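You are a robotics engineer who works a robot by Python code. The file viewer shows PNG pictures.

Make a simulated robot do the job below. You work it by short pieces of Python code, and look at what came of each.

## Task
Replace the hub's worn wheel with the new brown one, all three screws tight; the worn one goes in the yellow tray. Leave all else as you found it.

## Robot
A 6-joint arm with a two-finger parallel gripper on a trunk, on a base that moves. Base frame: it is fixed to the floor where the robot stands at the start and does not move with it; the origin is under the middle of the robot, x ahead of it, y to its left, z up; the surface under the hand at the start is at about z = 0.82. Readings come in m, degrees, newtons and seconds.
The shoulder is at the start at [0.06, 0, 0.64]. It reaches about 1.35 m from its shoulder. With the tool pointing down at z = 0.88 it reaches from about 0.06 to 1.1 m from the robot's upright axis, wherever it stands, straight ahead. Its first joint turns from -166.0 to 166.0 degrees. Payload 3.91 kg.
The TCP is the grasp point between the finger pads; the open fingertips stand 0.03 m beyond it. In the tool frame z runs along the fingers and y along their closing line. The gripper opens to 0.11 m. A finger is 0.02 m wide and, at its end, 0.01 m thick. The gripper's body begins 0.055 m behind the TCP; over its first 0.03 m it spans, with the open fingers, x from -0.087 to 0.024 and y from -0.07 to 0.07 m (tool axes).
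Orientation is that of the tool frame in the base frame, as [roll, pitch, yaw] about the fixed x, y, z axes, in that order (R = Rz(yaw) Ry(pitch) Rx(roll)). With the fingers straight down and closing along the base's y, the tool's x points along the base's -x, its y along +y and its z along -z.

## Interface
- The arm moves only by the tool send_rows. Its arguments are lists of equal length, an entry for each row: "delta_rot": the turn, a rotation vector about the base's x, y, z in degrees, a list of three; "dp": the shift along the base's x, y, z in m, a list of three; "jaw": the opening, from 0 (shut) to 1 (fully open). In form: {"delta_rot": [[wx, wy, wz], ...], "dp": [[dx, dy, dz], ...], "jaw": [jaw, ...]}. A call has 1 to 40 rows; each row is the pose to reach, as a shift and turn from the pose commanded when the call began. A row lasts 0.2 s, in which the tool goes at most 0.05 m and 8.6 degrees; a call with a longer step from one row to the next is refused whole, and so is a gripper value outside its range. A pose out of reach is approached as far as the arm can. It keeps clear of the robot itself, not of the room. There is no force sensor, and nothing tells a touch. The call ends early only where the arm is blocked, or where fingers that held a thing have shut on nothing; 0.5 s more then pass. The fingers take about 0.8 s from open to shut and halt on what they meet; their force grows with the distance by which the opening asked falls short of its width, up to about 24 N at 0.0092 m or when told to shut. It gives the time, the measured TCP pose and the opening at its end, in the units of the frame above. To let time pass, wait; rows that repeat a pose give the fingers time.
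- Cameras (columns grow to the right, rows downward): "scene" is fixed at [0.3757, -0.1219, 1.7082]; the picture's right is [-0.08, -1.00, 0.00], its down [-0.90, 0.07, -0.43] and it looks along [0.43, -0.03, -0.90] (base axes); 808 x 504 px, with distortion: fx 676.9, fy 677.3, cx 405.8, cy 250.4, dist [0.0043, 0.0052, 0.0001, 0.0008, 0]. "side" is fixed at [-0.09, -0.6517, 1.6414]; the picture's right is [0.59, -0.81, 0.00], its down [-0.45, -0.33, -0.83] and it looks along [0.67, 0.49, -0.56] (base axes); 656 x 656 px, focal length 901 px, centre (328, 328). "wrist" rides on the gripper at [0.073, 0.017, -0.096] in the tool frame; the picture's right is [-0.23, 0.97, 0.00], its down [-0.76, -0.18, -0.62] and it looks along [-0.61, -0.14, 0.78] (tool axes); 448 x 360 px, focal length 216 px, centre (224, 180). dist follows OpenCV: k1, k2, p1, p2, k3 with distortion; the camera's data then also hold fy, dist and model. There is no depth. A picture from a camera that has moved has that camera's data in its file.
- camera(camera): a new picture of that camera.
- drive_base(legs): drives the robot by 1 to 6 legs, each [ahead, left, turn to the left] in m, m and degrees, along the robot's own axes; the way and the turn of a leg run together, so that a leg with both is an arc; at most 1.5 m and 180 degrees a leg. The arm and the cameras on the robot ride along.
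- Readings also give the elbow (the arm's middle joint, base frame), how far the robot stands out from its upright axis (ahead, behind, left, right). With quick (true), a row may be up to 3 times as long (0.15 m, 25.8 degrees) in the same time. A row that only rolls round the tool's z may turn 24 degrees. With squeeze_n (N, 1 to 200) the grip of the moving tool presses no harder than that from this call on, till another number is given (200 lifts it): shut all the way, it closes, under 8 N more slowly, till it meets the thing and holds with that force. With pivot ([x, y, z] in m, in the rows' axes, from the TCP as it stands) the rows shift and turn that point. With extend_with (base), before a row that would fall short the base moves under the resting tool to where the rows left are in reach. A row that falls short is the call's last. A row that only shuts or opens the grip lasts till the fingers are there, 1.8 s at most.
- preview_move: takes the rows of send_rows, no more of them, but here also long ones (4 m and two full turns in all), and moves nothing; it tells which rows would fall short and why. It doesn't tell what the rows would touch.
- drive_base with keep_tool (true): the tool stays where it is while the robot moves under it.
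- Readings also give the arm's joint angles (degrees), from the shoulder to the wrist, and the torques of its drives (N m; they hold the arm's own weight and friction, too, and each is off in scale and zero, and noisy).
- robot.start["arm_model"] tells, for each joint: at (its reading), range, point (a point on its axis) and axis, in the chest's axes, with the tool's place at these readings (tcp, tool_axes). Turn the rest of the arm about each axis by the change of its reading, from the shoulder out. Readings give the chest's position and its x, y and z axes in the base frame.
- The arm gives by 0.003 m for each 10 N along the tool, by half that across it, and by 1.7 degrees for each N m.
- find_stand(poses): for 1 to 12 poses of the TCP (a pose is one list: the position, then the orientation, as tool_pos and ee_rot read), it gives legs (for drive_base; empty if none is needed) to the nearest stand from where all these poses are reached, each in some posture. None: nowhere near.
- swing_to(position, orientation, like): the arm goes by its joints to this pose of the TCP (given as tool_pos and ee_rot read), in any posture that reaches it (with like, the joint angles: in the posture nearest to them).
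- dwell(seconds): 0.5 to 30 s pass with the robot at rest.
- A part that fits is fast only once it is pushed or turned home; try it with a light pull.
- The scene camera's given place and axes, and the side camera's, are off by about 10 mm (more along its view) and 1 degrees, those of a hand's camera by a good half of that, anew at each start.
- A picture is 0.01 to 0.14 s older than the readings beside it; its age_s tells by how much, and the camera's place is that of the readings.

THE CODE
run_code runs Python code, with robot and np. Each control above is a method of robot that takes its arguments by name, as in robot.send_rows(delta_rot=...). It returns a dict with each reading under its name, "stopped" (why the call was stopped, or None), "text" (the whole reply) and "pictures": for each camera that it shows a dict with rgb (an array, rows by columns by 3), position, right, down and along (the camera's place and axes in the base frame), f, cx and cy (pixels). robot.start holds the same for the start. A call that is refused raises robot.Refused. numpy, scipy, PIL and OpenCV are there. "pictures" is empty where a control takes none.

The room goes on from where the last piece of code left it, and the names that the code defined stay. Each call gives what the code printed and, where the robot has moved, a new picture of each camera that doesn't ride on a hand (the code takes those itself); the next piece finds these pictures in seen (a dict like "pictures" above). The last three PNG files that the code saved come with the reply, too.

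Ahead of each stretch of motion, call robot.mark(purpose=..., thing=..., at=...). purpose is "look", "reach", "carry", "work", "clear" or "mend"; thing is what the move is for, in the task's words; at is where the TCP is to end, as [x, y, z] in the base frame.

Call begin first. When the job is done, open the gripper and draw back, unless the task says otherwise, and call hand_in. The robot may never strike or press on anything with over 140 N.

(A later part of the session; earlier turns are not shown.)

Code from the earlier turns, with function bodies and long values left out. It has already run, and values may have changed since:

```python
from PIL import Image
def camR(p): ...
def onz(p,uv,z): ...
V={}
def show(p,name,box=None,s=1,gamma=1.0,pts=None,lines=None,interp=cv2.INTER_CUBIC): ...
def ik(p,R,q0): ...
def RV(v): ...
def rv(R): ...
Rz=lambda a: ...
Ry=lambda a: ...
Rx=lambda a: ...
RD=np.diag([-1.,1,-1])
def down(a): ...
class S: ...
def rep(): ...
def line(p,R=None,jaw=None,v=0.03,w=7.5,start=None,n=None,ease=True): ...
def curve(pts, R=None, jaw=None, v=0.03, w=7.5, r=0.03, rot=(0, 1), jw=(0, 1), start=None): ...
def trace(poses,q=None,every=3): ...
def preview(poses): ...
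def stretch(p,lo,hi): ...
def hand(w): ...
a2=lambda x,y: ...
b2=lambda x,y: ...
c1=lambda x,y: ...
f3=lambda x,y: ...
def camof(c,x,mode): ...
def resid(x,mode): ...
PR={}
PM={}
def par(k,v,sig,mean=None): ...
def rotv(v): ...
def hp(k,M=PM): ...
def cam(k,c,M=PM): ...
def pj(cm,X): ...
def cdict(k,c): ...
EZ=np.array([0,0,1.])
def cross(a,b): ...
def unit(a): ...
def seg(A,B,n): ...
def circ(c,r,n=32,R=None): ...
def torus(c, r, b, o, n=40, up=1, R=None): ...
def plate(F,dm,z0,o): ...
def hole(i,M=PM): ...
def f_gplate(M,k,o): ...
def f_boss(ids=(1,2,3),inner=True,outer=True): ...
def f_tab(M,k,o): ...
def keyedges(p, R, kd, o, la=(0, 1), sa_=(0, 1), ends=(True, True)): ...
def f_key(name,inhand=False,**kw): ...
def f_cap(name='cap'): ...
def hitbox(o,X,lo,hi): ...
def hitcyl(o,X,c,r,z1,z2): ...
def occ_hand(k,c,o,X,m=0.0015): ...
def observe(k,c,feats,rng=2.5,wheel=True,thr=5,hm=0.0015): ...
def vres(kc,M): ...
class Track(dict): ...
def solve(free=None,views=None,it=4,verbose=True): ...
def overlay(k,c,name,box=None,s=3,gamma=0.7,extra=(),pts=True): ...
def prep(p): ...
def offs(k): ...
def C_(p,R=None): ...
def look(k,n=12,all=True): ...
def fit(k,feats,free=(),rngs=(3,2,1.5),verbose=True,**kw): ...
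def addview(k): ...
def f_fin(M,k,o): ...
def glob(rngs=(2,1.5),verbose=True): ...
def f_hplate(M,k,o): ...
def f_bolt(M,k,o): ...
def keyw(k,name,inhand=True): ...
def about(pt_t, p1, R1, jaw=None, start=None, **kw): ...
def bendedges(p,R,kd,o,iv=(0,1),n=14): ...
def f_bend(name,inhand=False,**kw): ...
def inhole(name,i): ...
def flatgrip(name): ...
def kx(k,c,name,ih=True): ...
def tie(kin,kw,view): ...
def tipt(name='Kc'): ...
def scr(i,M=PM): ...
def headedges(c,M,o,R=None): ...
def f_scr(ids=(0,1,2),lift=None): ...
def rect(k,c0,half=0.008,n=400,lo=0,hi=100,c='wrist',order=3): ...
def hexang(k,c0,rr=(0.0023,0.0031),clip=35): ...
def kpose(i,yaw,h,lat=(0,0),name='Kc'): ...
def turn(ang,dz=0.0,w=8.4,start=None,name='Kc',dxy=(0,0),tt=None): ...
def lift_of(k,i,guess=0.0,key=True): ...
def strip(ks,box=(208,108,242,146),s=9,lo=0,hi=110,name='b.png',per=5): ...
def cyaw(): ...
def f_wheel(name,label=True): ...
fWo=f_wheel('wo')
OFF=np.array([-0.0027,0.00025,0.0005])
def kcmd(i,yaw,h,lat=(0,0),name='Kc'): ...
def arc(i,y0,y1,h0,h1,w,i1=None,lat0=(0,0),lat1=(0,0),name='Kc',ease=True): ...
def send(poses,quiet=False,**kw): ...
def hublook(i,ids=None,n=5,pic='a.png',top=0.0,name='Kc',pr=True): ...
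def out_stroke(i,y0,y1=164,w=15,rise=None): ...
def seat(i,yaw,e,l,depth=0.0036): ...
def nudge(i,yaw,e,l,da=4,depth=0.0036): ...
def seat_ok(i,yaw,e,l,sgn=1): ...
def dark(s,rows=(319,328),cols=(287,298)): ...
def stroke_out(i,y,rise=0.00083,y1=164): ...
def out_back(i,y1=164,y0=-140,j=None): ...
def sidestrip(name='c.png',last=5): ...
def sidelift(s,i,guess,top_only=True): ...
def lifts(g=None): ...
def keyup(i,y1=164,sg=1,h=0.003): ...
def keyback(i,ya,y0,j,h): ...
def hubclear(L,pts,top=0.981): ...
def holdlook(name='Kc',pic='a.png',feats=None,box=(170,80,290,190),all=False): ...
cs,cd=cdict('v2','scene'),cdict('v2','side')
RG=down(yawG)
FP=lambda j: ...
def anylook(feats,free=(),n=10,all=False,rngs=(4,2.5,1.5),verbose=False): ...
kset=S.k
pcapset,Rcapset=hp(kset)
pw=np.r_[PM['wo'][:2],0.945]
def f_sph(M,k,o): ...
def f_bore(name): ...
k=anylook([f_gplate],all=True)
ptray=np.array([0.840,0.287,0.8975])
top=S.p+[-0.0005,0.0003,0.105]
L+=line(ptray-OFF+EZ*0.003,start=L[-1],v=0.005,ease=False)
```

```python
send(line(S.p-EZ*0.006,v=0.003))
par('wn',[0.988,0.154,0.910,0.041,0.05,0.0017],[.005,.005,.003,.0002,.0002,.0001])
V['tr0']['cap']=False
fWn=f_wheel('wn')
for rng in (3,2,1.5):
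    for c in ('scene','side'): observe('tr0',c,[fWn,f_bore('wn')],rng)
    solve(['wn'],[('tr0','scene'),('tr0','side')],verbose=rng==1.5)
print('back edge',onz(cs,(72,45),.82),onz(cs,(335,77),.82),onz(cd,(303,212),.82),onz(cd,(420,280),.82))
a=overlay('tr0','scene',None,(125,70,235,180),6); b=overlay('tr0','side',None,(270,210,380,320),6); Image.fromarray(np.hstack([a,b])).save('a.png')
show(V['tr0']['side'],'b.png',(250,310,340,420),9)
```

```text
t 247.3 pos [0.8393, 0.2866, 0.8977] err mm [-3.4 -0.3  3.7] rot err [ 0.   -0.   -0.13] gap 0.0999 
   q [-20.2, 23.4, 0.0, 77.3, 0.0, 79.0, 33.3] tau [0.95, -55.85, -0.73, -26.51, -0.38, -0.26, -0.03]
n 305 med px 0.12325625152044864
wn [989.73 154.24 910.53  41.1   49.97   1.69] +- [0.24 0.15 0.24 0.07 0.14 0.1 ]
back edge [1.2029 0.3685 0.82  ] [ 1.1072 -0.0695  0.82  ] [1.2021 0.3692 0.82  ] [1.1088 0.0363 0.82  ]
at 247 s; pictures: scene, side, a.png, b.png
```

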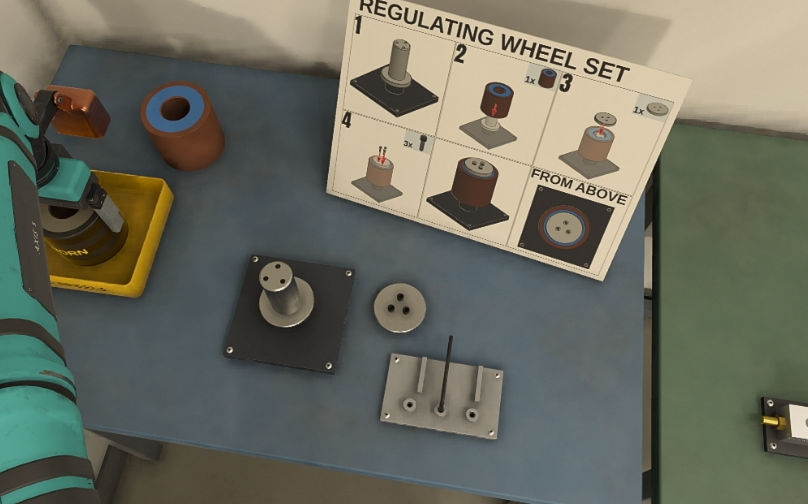

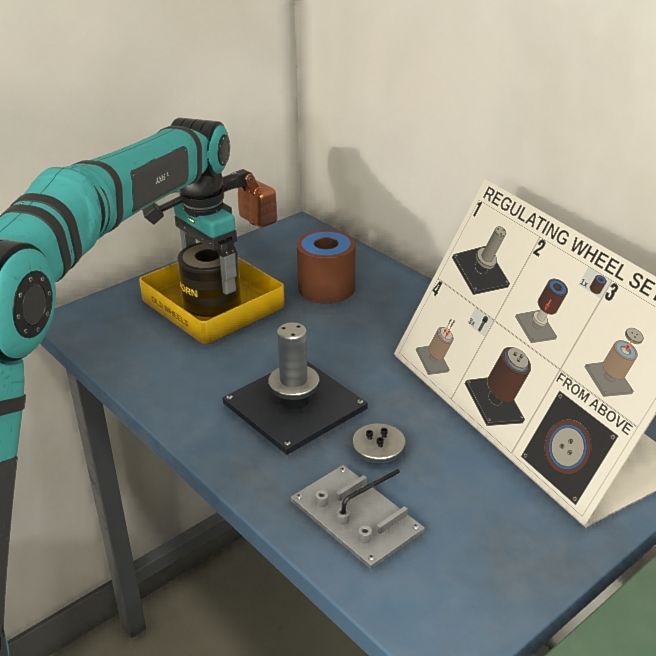

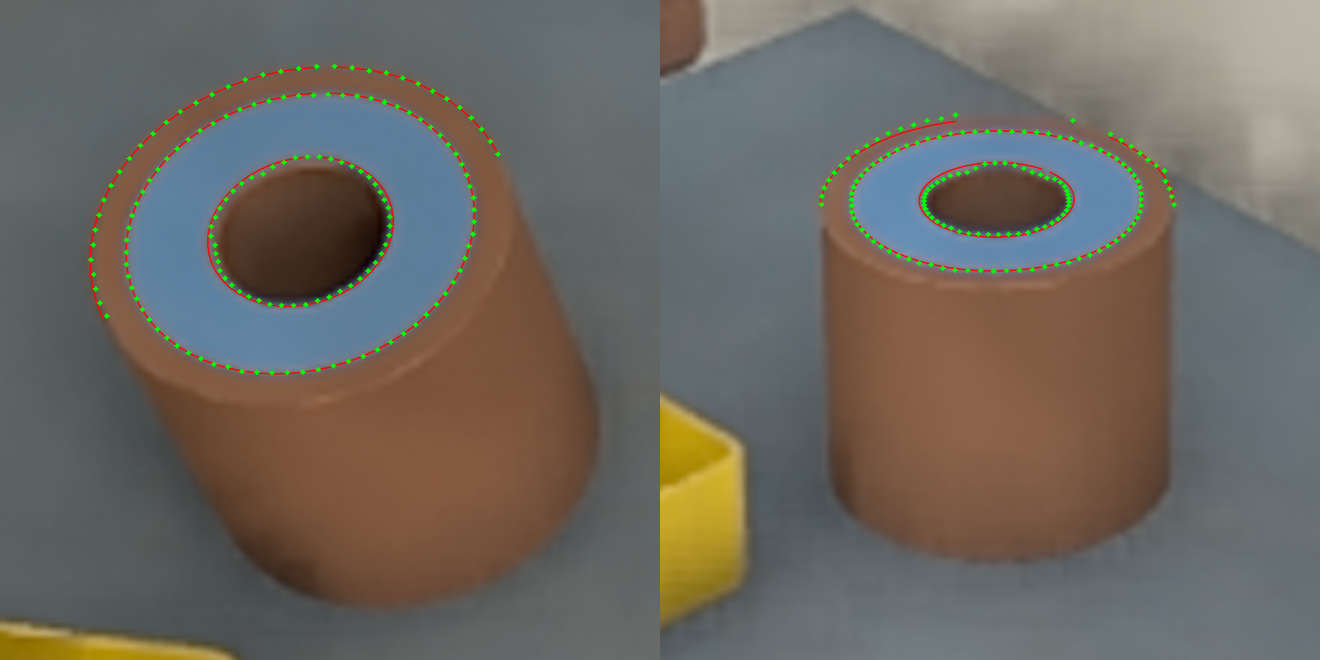

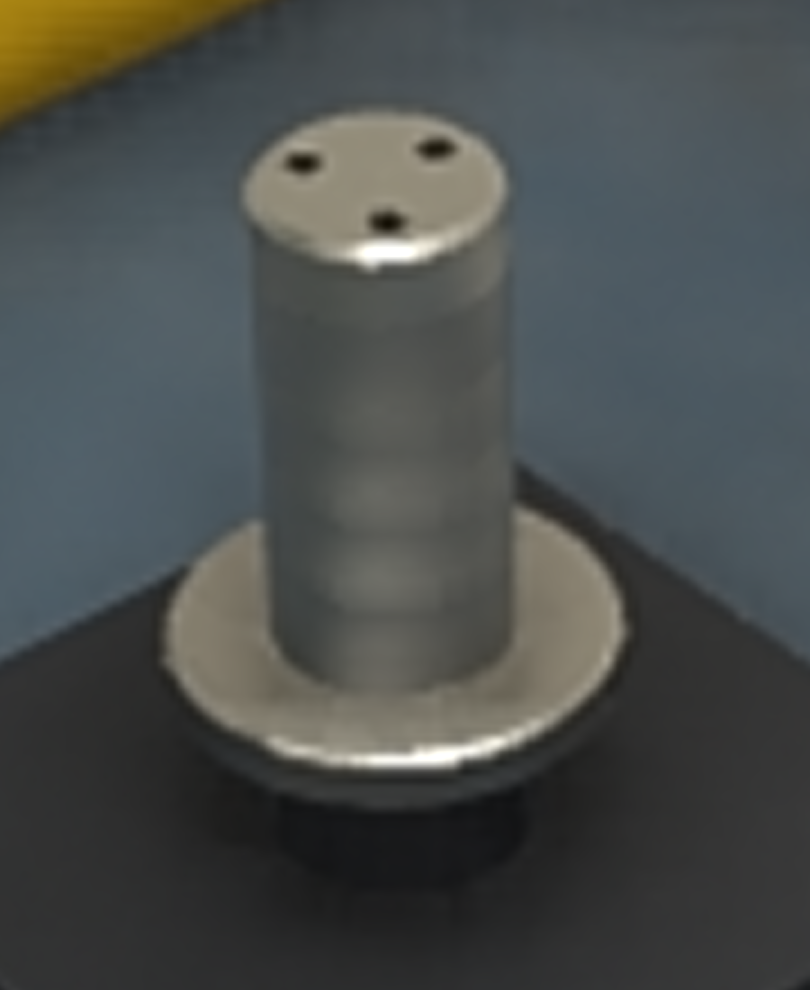

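```python
def boxlines(k,lo,hi):
    p,R=hp(k); out=[]
    for ax in range(3):
        o=[a for a in range(3) if a!=ax]
        for i in (0,1):
            for j in (0,1):
                A=np.zeros(3);A[o[0]]=(lo,hi)[i][o[0]];A[o[1]]=(lo,hi)[j][o[1]];B=A.copy();A[ax]=lo[ax];B[ax]=hi[ax]; out.append(p+np.array([A,B])@R.T)
    return out
bx=([-0.12,-0.035,-0.14],[-0.08,0.035,-0.07])
def ov(k,c,box,s,ex): return show(V[k][c],None,box,s,0.8,None,[pj(cam(k,c),X) for X in ex])
Image.fromarray(np.hstack([ov('v2','scene',(300,350,420,470),4,boxlines('v2',*bx)),ov('v0','side',(190,85,310,205),4,boxlines('v0',*bx)),ov('tr0','side',(190,140,310,260),4,boxlines('tr0',*bx))])).save('a.png')
```

```text
at 247 s; pictures: a.png
```

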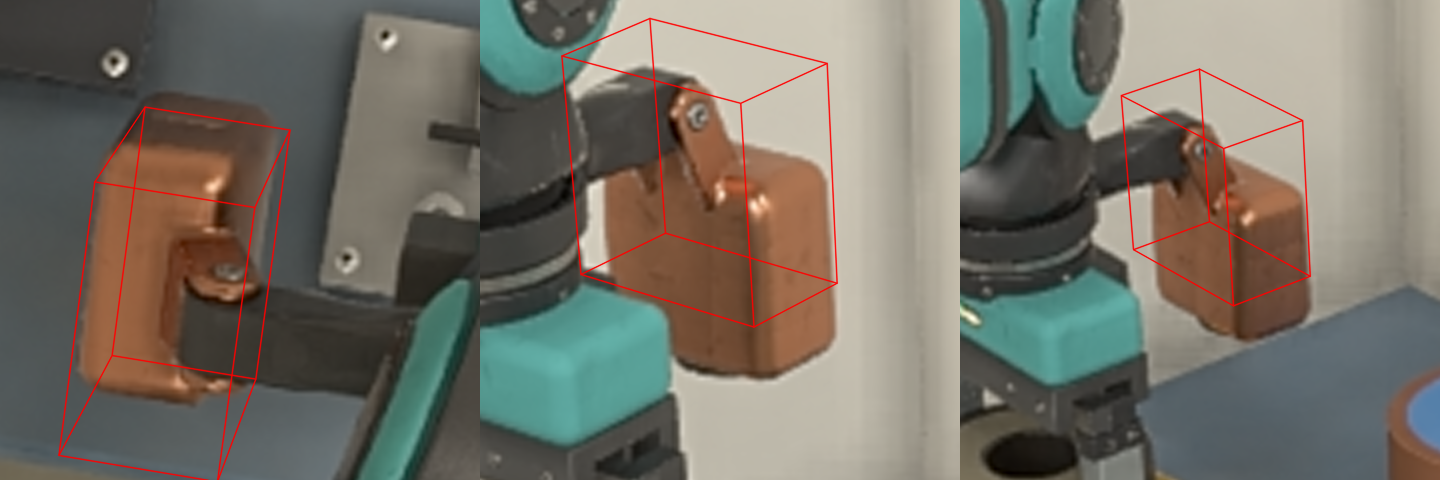

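```python
robot.mark(purpose='clear',thing='worn wheel',at=[0.84,0.287,0.96])
send([(S.p,S.R,1.0)])
pn_=PM['wn'][:3]-EZ*0.015
robot.mark(purpose='reach',thing='new brown wheel',at=[float(v) for v in pn_])
L=curve([S.p+EZ*0.078,pn_-OFF+EZ*0.078,pn_-OFF+EZ*0.05],v=0.028,r=0.025)
for p,R,j in L: print(np.round(p,3),end=' ')
send(L)
k=anylook([fWn,f_bore('wn'),f_fin],['wn'],verbose=True,rngs=(5,3,1.5))
overlay(k,'wrist','a.png',(80,40,400,260),4,pts=False)
```

```text
t 247.9 pos [0.8403, 0.2856, 0.8948] err mm [-2.4 -1.3  0.8] rot err [ 0.   -0.   -0.13] gap 0.11 
   q [-20.2, 23.6, 0.0, 77.4, 0.0, 78.8, 33.2] tau [0.24, -50.96, -0.42, -21.69, -0.1, -0.25, 0.01]
[0.843 0.287 0.907] [0.843 0.287 0.934] [0.844 0.285 0.96 ] [0.86  0.271 0.972] [0.88  0.254 0.972] [0.9   0.236 0.972] [0.92  0.219 0.973] [0.939 0.201 0.973] [0.959 0.184 0.973] [0.979 0.166 0.973] [0.992 0.154 0.958] [0.992 0.154 0.945] t 250.8 pos [0.9889, 0.152, 0.9452] err mm [-3.5 -2.2  0.2] rot err [-0.03  0.31 -0.13] gap 0.11 
   q [-9.3, 36.5, 0.0, 51.4, 0.0, 92.0, 22.3] tau [0.08, -61.38, -0.66, -21.56, -0.13, -0.32, -0.04]
n 272 med px 0.14514596718412087
dv93 [-0.01 -0.01  0.01 -0.01 -0.53 -0.01] +- [0.4  0.4  0.4  1.42 1.42 1.57]
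wn [990.24 155.02 909.41  41.12  50.14   1.68] +- [0.43 0.41 0.49 0.1  0.12 0.1 ]
offset mm [-3.68 -2.76 -0.25] [-0.05  0.22 -0.16]
at 251 s; pictures: scene, side, a.png
```

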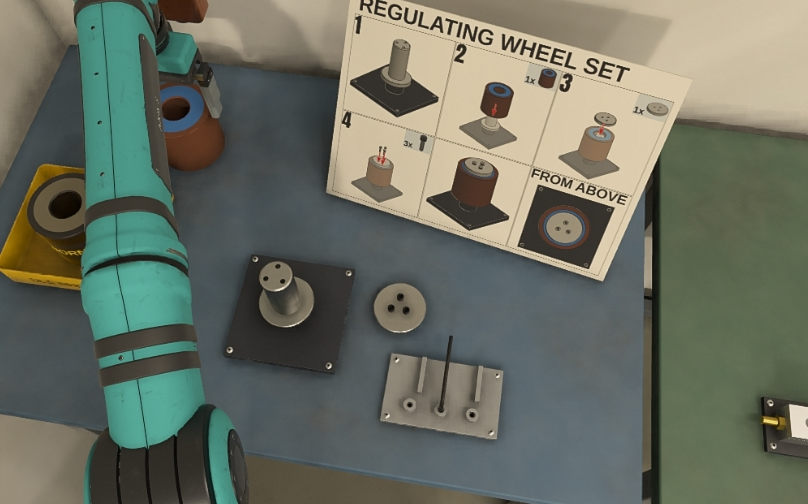

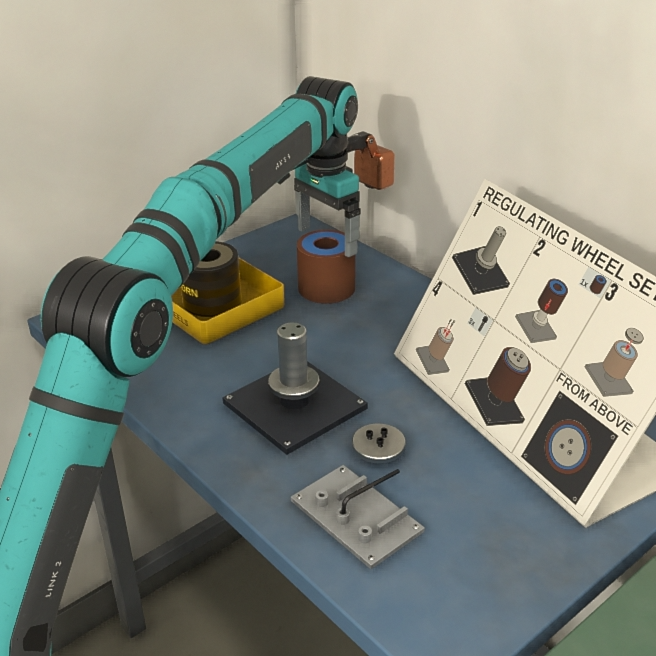

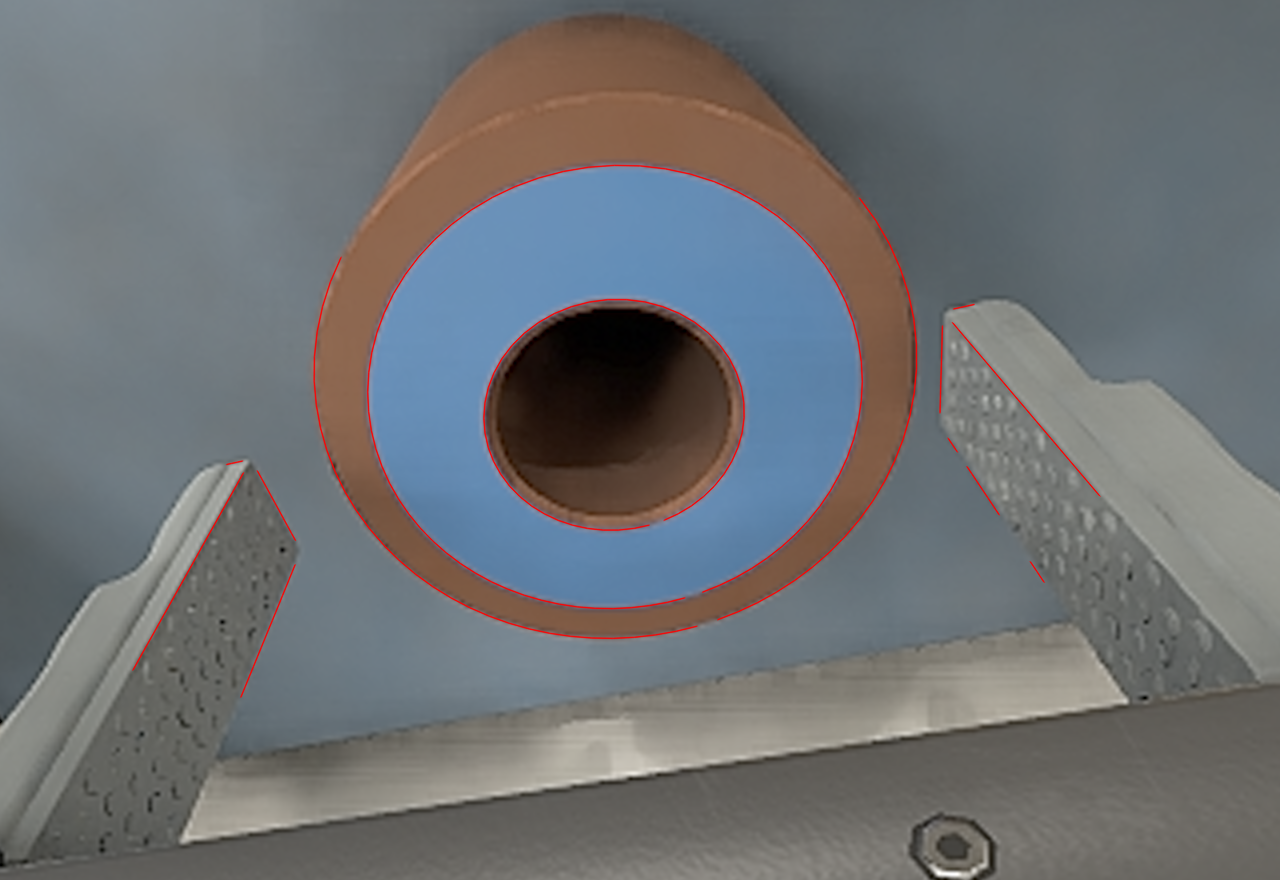

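```python
tg=PM['wn'][:3]-EZ*0.0145-S.dp+[0,-0.0007,0]
L=[(np.r_[tg[:2],S.p[2]-0.003],RG,1.0)]; L+=line(tg,start=L[-1],v=0.018); L+=[(tg,RG,0.0)]
send(L)
wn0=PM['wn'].copy()
k=anylook([fWn,f_bore('wn')],['wn'],verbose=True,rngs=(5,3,1.5)); kwn=k
p,R=hp(k); print('wheel top in hand',R.T@(PM['wn'][:3]-p),'axis',R.T@EZ)
overlay(k,'wrist','a.png',(80,40,400,260),4,pts=False)
```

```text
t 253.0 pos [0.9893, 0.1558, 0.8947] err mm [-4.6 -1.3 -0.5] rot err [-0.05  0.22 -0.23] gap 0.0997 
   q [-9.5, 36.2, 0.0, 57.0, -0.1, 86.6, 22.7] tau [-1.65, -60.23, -0.34, -23.81, -0.96, 0.99, -0.13]
n 95 med px 0.090356317208871
dv94 [-0.01 -0.01  0.    0.53 -0.1   0.  ] +- [0.4  0.4  0.4  1.35 1.48 1.57]
wn [990.27 155.19 909.89  41.15  50.15   1.68] +- [0.42 0.41 0.43 0.09 0.12 0.1 ]
offset mm [-4.28 -1.88 -0.52] [-0.04  0.21 -0.26]
wheel top in hand [-0.0006  0.0001 -0.0152] axis [ 0.0035 -0.0015 -1.    ]
at 253 s; pictures: scene, side, a.png
```

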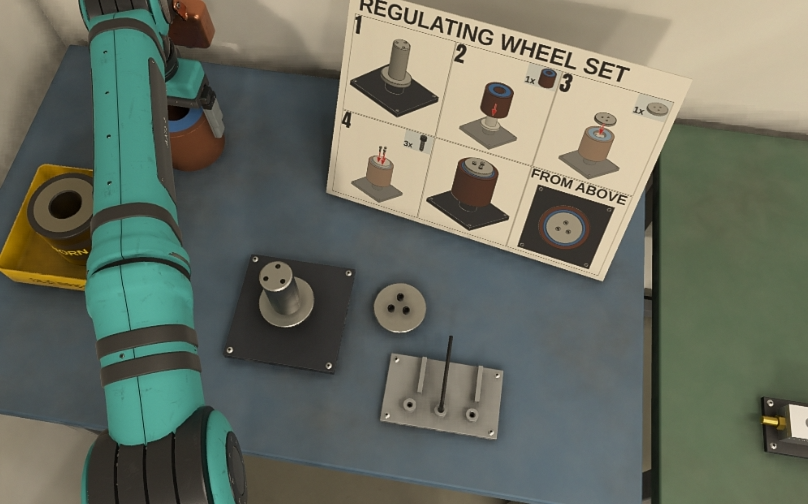

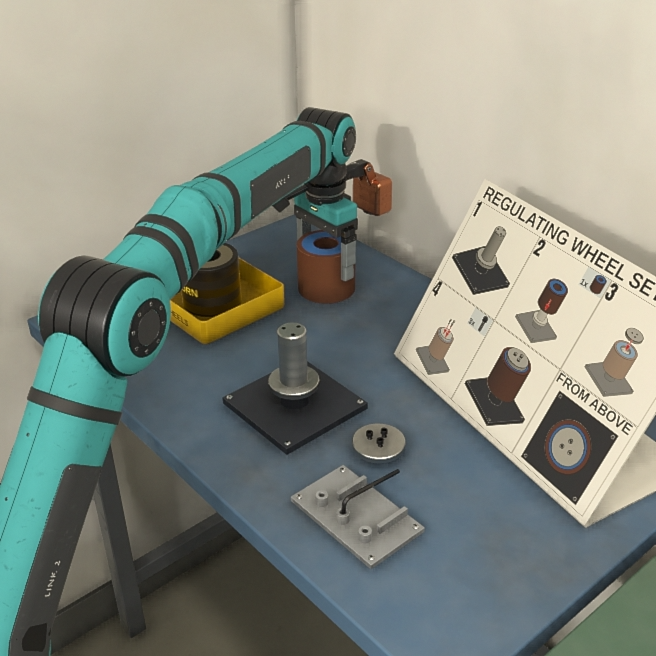

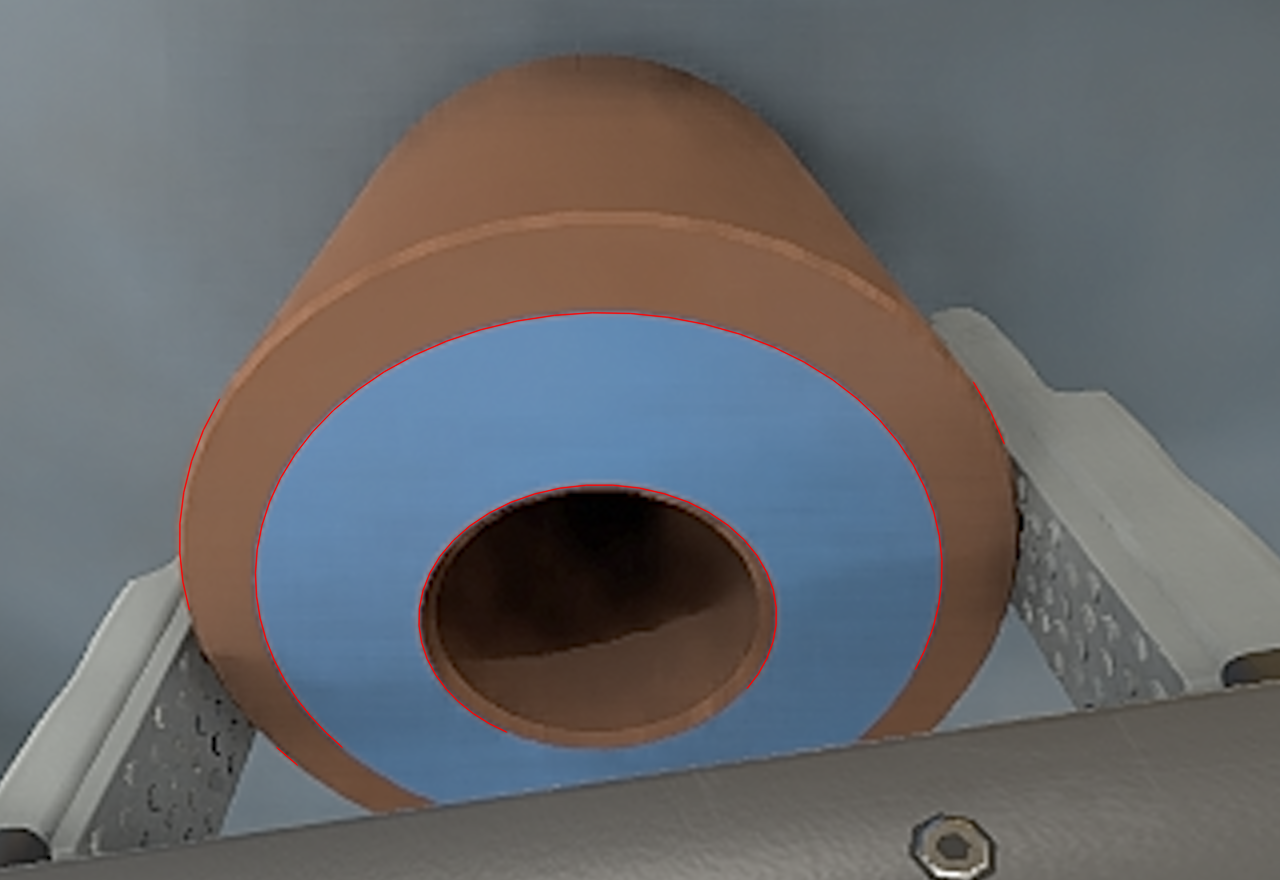

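```python
OFFW=np.array([-0.0016,-0.0002,-0.0003])
wb_t=np.array([-0.0009,0.0002,0.0748])
spt=PM['sp'][:3].copy()
pa=spt+EZ*0.004-RG@wb_t
robot.mark(purpose='carry',thing='new brown wheel',at=[float(v) for v in pa-EZ*0.088])
L=curve([S.p+EZ*0.10,pa-OFFW+[0.09,0.05,0.018],pa-OFFW+EZ*0.018,pa-OFFW],v=0.025,r=0.05)
for p,R,j in L: print(np.round([np.linalg.norm((p+OFFW)[:2]-spt[:2]),p[2]-0.0748],3),end=' ')
send(L)
par('Wh',[-0.0006,0.0001,-0.0152,0,0],[.002,.001,.002,.03,.03])
def whpose(k,M=PM):
    p,R=hp(k,M); w=M['Wh']; return p+R@w[:3],R@rotv([w[3],w[4],0])@RD
def f_wh(M,k,o):
    c,R=whpose(k,M); X,m=torus(c,0.05,0.0017,o,72,1,R); Y,n=torus(c-R[:,2]*0.09,0.05,0.0017,o,72,-1,R); N=unit(cross(R[:,2],o-c)); u=cross(N,R[:,2]); dd=(o-c)@u; ca=0.05/dd; out=[(X,m,1),(Y,n,1),(circ(c,0.0411,72,R),None,1),(circ(c,0.0219,48,R),None,.7)]
    for s in (1,-1):
        q=c+0.05*(ca*u+s*np.sqrt(1-ca*ca)*N); out.append((seg(q-R[:,2]*.004,q-R[:,2]*.086,30),None,1))
    return out
def whlook(pic=True):
    k=anylook([f_gplate,f_hplate,f_boss((1,3),outer=False),f_wh],['Wh'],all=pic,verbose=['Wh']); c,R=whpose(k); b=c-R[:,2]*0.09
    print('bottom-spindle top mm',np.round((b-spt)*1000,2),'top',np.round((c-spt)*1000,2))
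    if pic: overlay(k,'wrist','a.png',(0,0,448,260),3,pts=False); overlay(k,'side','b.png',(230,230,360,400),6,extra=[X for X,m,w in f_wh(PM,k,cam(k,'side')[0])[4:]])
    return b-spt
e=whlook()
```

```text
[0.332 0.832] [0.332 0.857] [0.331 0.881] [0.324 0.904] [0.308 0.922] [0.286 0.931] [0.262 0.937] [0.239 0.943] [0.215 0.949] [0.192 0.955] [0.168 0.96 ] [0.144 0.966] [0.121 0.971] [0.097 0.974] [0.072 0.976] [0.048 0.976] [0.024 0.976] [0.001 0.97 ] [0.001 0.958] t 258.0 pos [0.6973, -0.001, 1.0318] err mm [-3.5 -1.1 -1.3] rot err [-0.03  0.31 -0.13] gap 0.0997 
   q [0.1, 3.6, 0.0, 90.0, -0.1, 86.4, 13.0] tau [0.23, -38.15, -0.78, -29.77, -0.04, -0.31, 0.03]
n 247 med px 0.09247216239781875
Wh [ -0.44   0.11 -15.4   -0.57   0.35] +- [0.04 0.04 0.08 1.07 0.84]
offset mm [-3.47 -0.94 -0.62] [-0.16  0.34 -0.06]
bottom-spindle top mm [-2.8  -0.87  3.88] top [-2.25 -0.68 93.88]
at 258 s; pictures: scene, side, a.png, b.png
```

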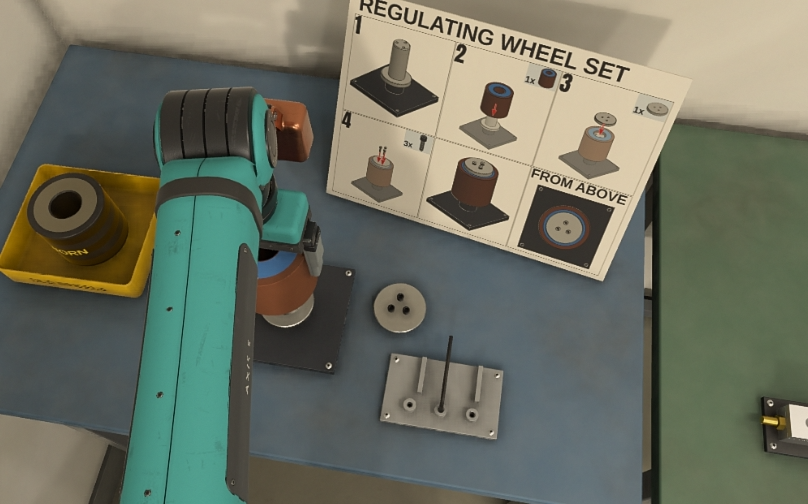

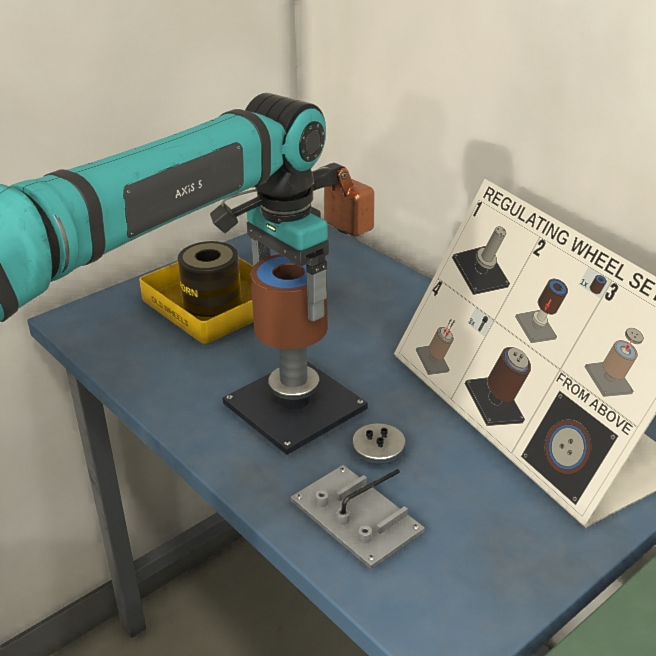

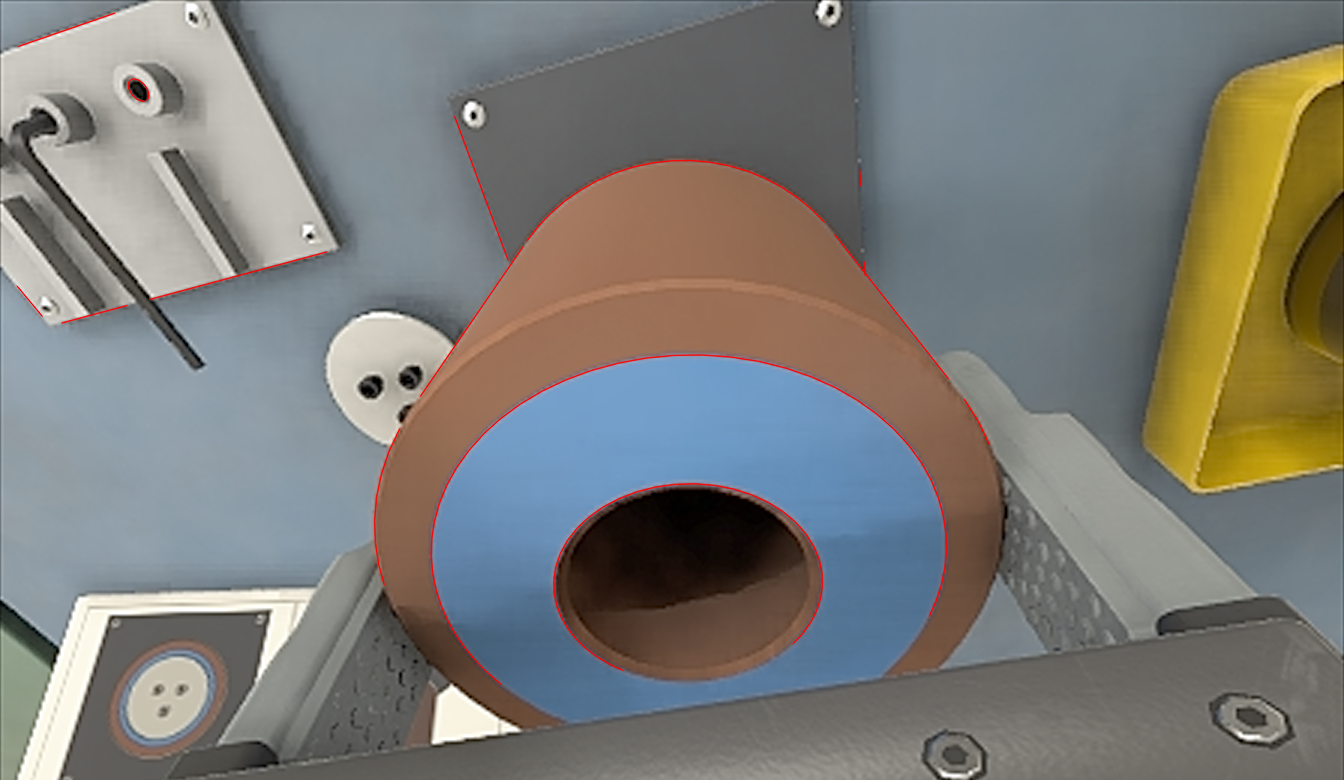

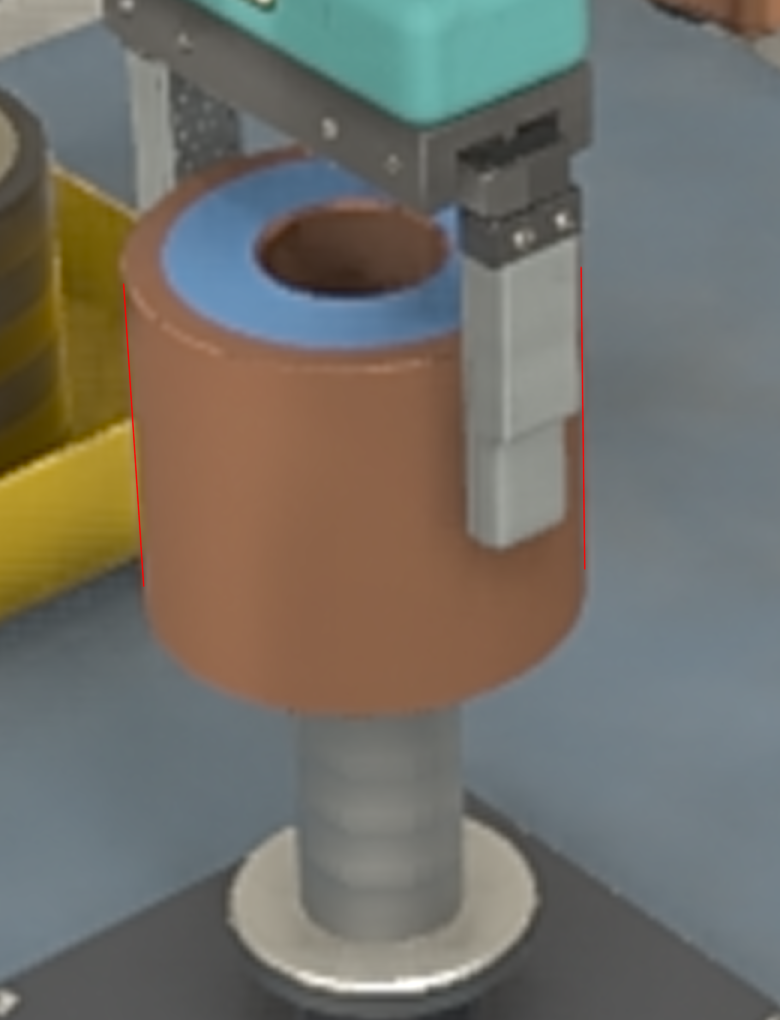

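```python
send(line(S.p+[0.0018,0.0005,-0.0038],v=0.0025))
e=whlook(False)
if np.linalg.norm(e[:2])<0.0013:
    c=np.r_[-e[:2]*0.5,0]; send([(S.p+c-EZ*d_,S.R,0.0) for d_ in (0.002,0.004,0.006,0.008)]); e=whlook()
```

```text
t 258.8 pos [0.7009, -0.0006, 1.0288] err mm [-1.7 -1.2 -0.5] rot err [-0.03  0.31 -0.13] gap 0.0997 
   q [0.1, 3.9, 0.0, 89.9, 0.0, 86.2, 13.0] tau [0.78, -38.81, -0.47, -30.38, -0.02, -0.26, -0.07]
n 243 med px 0.09791975220310342
Wh [ -0.44   0.11 -15.4   -0.61   0.31] +- [0.04 0.04 0.08 1.06 0.83]
offset mm [-2.01 -1.81 -0.06] [-0.11  0.36 -0.07]
bottom-spindle top mm [ 0.44 -1.18  0.64] top [ 1.02 -1.06 90.63]
t 259.9 pos [0.7007, 0.0001, 1.0209] err mm [-1.7 -1.  -0.4] rot err [-0.01  0.41 -0.13] gap 0.0997 
   q [0.0, 3.9, 0.0, 90.7, -0.1, 85.4, 13.1] tau [0.21, -38.91, -0.43, -29.45, -0.09, -0.51, -0.08]
n 239 med px 0.09008571708961098
Wh [ -0.57   0.11 -15.39  -0.56   5.58] +- [0.04 0.04 0.08 1.03 0.81]
offset mm [-1.38 -1.17  0.28] [-0.09  0.37 -0.1 ]
bottom-spindle top mm [ 0.49  0.14 -7.02] top [ 1.55  0.13 82.97]
at 260 s; pictures: scene, side, a.png, b.png
```

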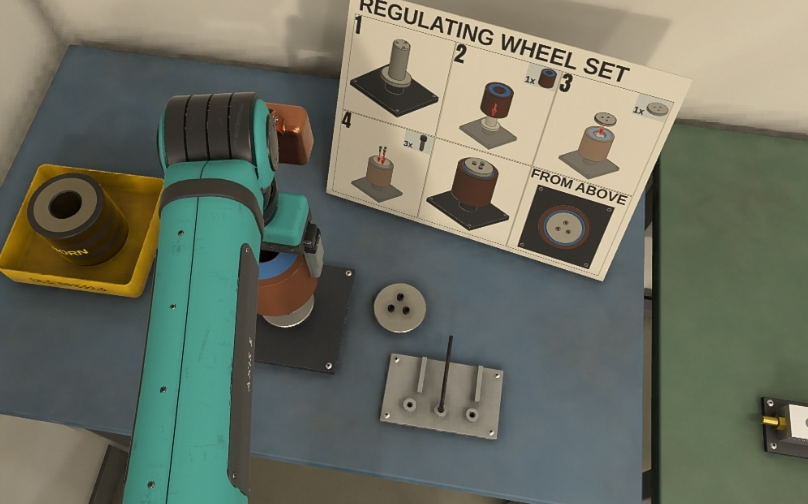

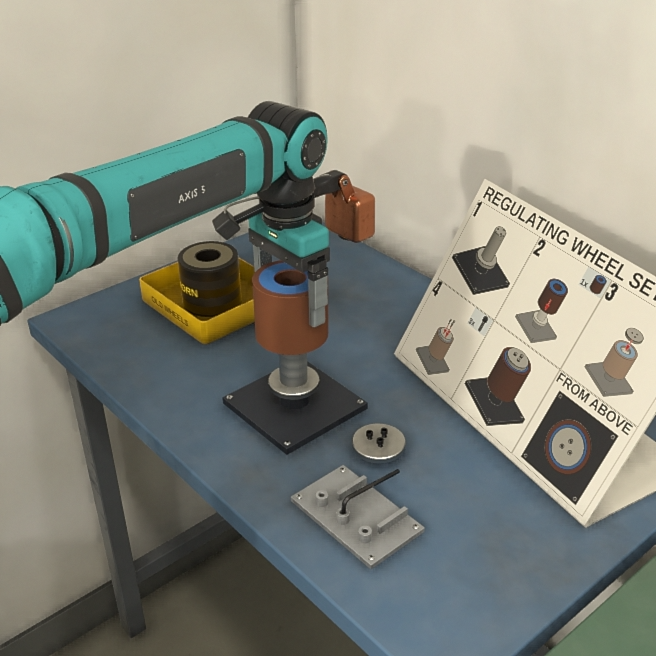

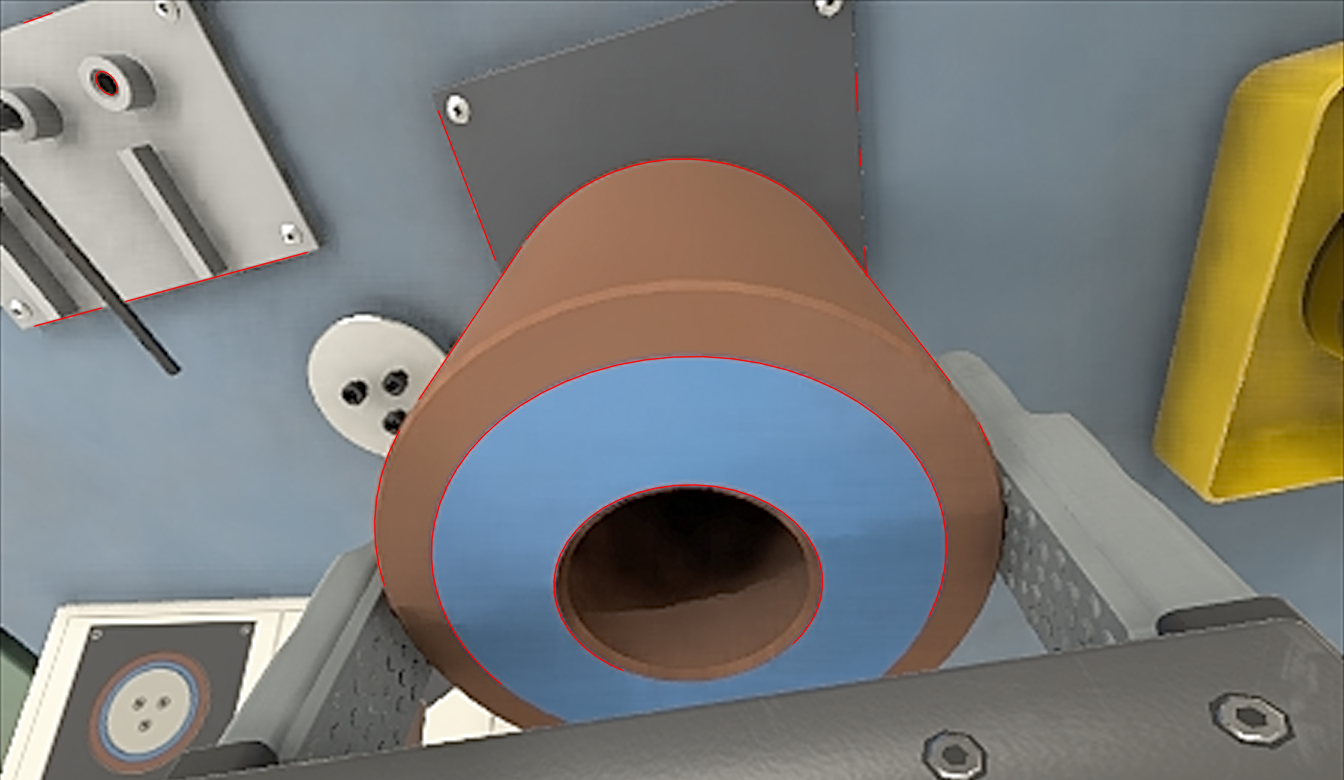

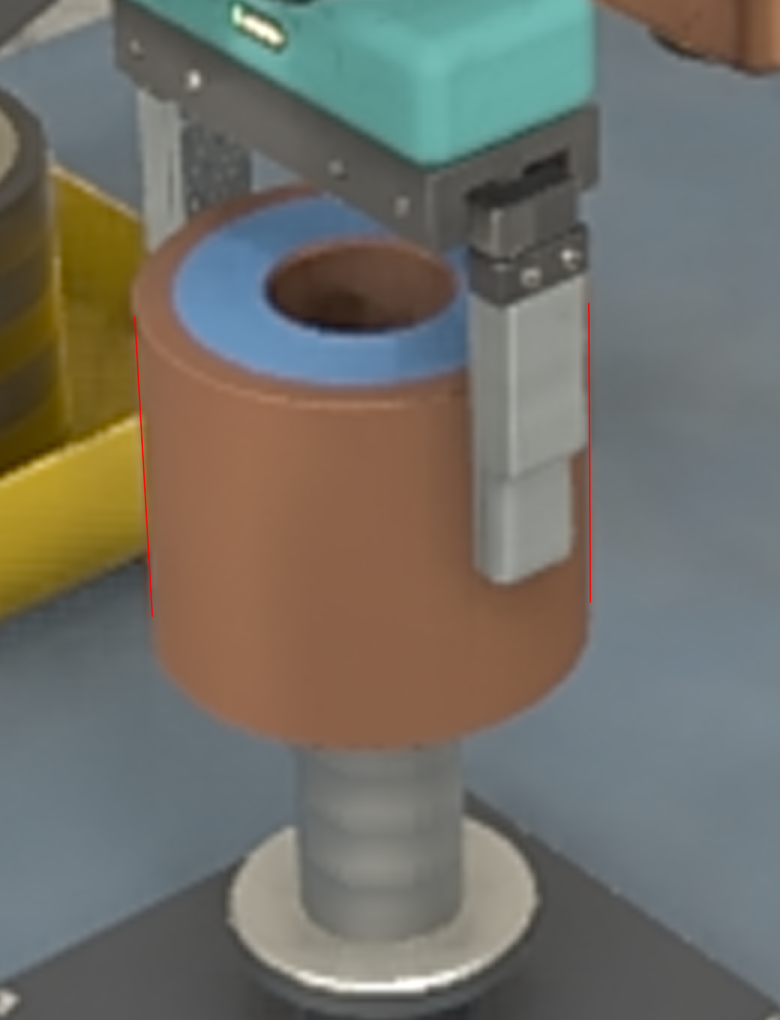

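```python
R2=Ry(-0.3)@S.R; p2=S.p+[-0.0011,-0.0001,0]
L=[(p2-EZ*0.005,R2,0.0)]; L+=line(p2-EZ*0.074,start=L[-1],v=0.012)
send(L); e=whlook(False)
if S.rd['joint torques'][3]<-25:
    send(line(S.p-EZ*0.009,v=0.003,ease=False)); e=whlook()
```

```text
t 261.9 pos [0.6995, -0.0001, 0.9482] err mm [-1.8 -1.1  0.9] rot err [-0.02  0.2  -0.23] gap 0.0997 
   q [-0.1, 4.2, 0.0, 98.1, -0.2, 77.4, 13.2] tau [-0.96, -38.87, -0.35, -29.05, 0.82, -0.31, -0.1]
n 202 med px 0.06835045136716014
Wh [ -0.56   0.11 -15.38  -0.52   5.6 ] +- [0.04 0.04 0.08 1.01 0.81]
offset mm [-1.15 -0.91  1.43] [-0.12  0.18 -0.16]
bottom-spindle top mm [  0.25   0.26 -79.89] top [ 0.55  0.3  10.11]
t 262.9 pos [0.6996, 0.0005, 0.9445] err mm [-1.7 -0.5  6.2] rot err [ 0.05  0.08 -0.23] gap 0.0997 
   q [-0.1, 4.2, 0.0, 98.5, -0.1, 76.9, 13.2] tau [0.45, -30.01, -0.42, -18.32, 0.71, 0.68, -0.04]
n 203 med px 0.06874500774842493
Wh [ -0.6    0.13 -15.34   0.2    6.55] +- [0.04 0.04 0.08 1.02 0.81]
offset mm [-1.62 -0.92  6.94] [-0.03  0.11 -0.12]
bottom-spindle top mm [ -0.18   0.35 -83.41] top [0.1  0.27 6.59]
at 263 s; pictures: scene, side, a.png, b.png
```

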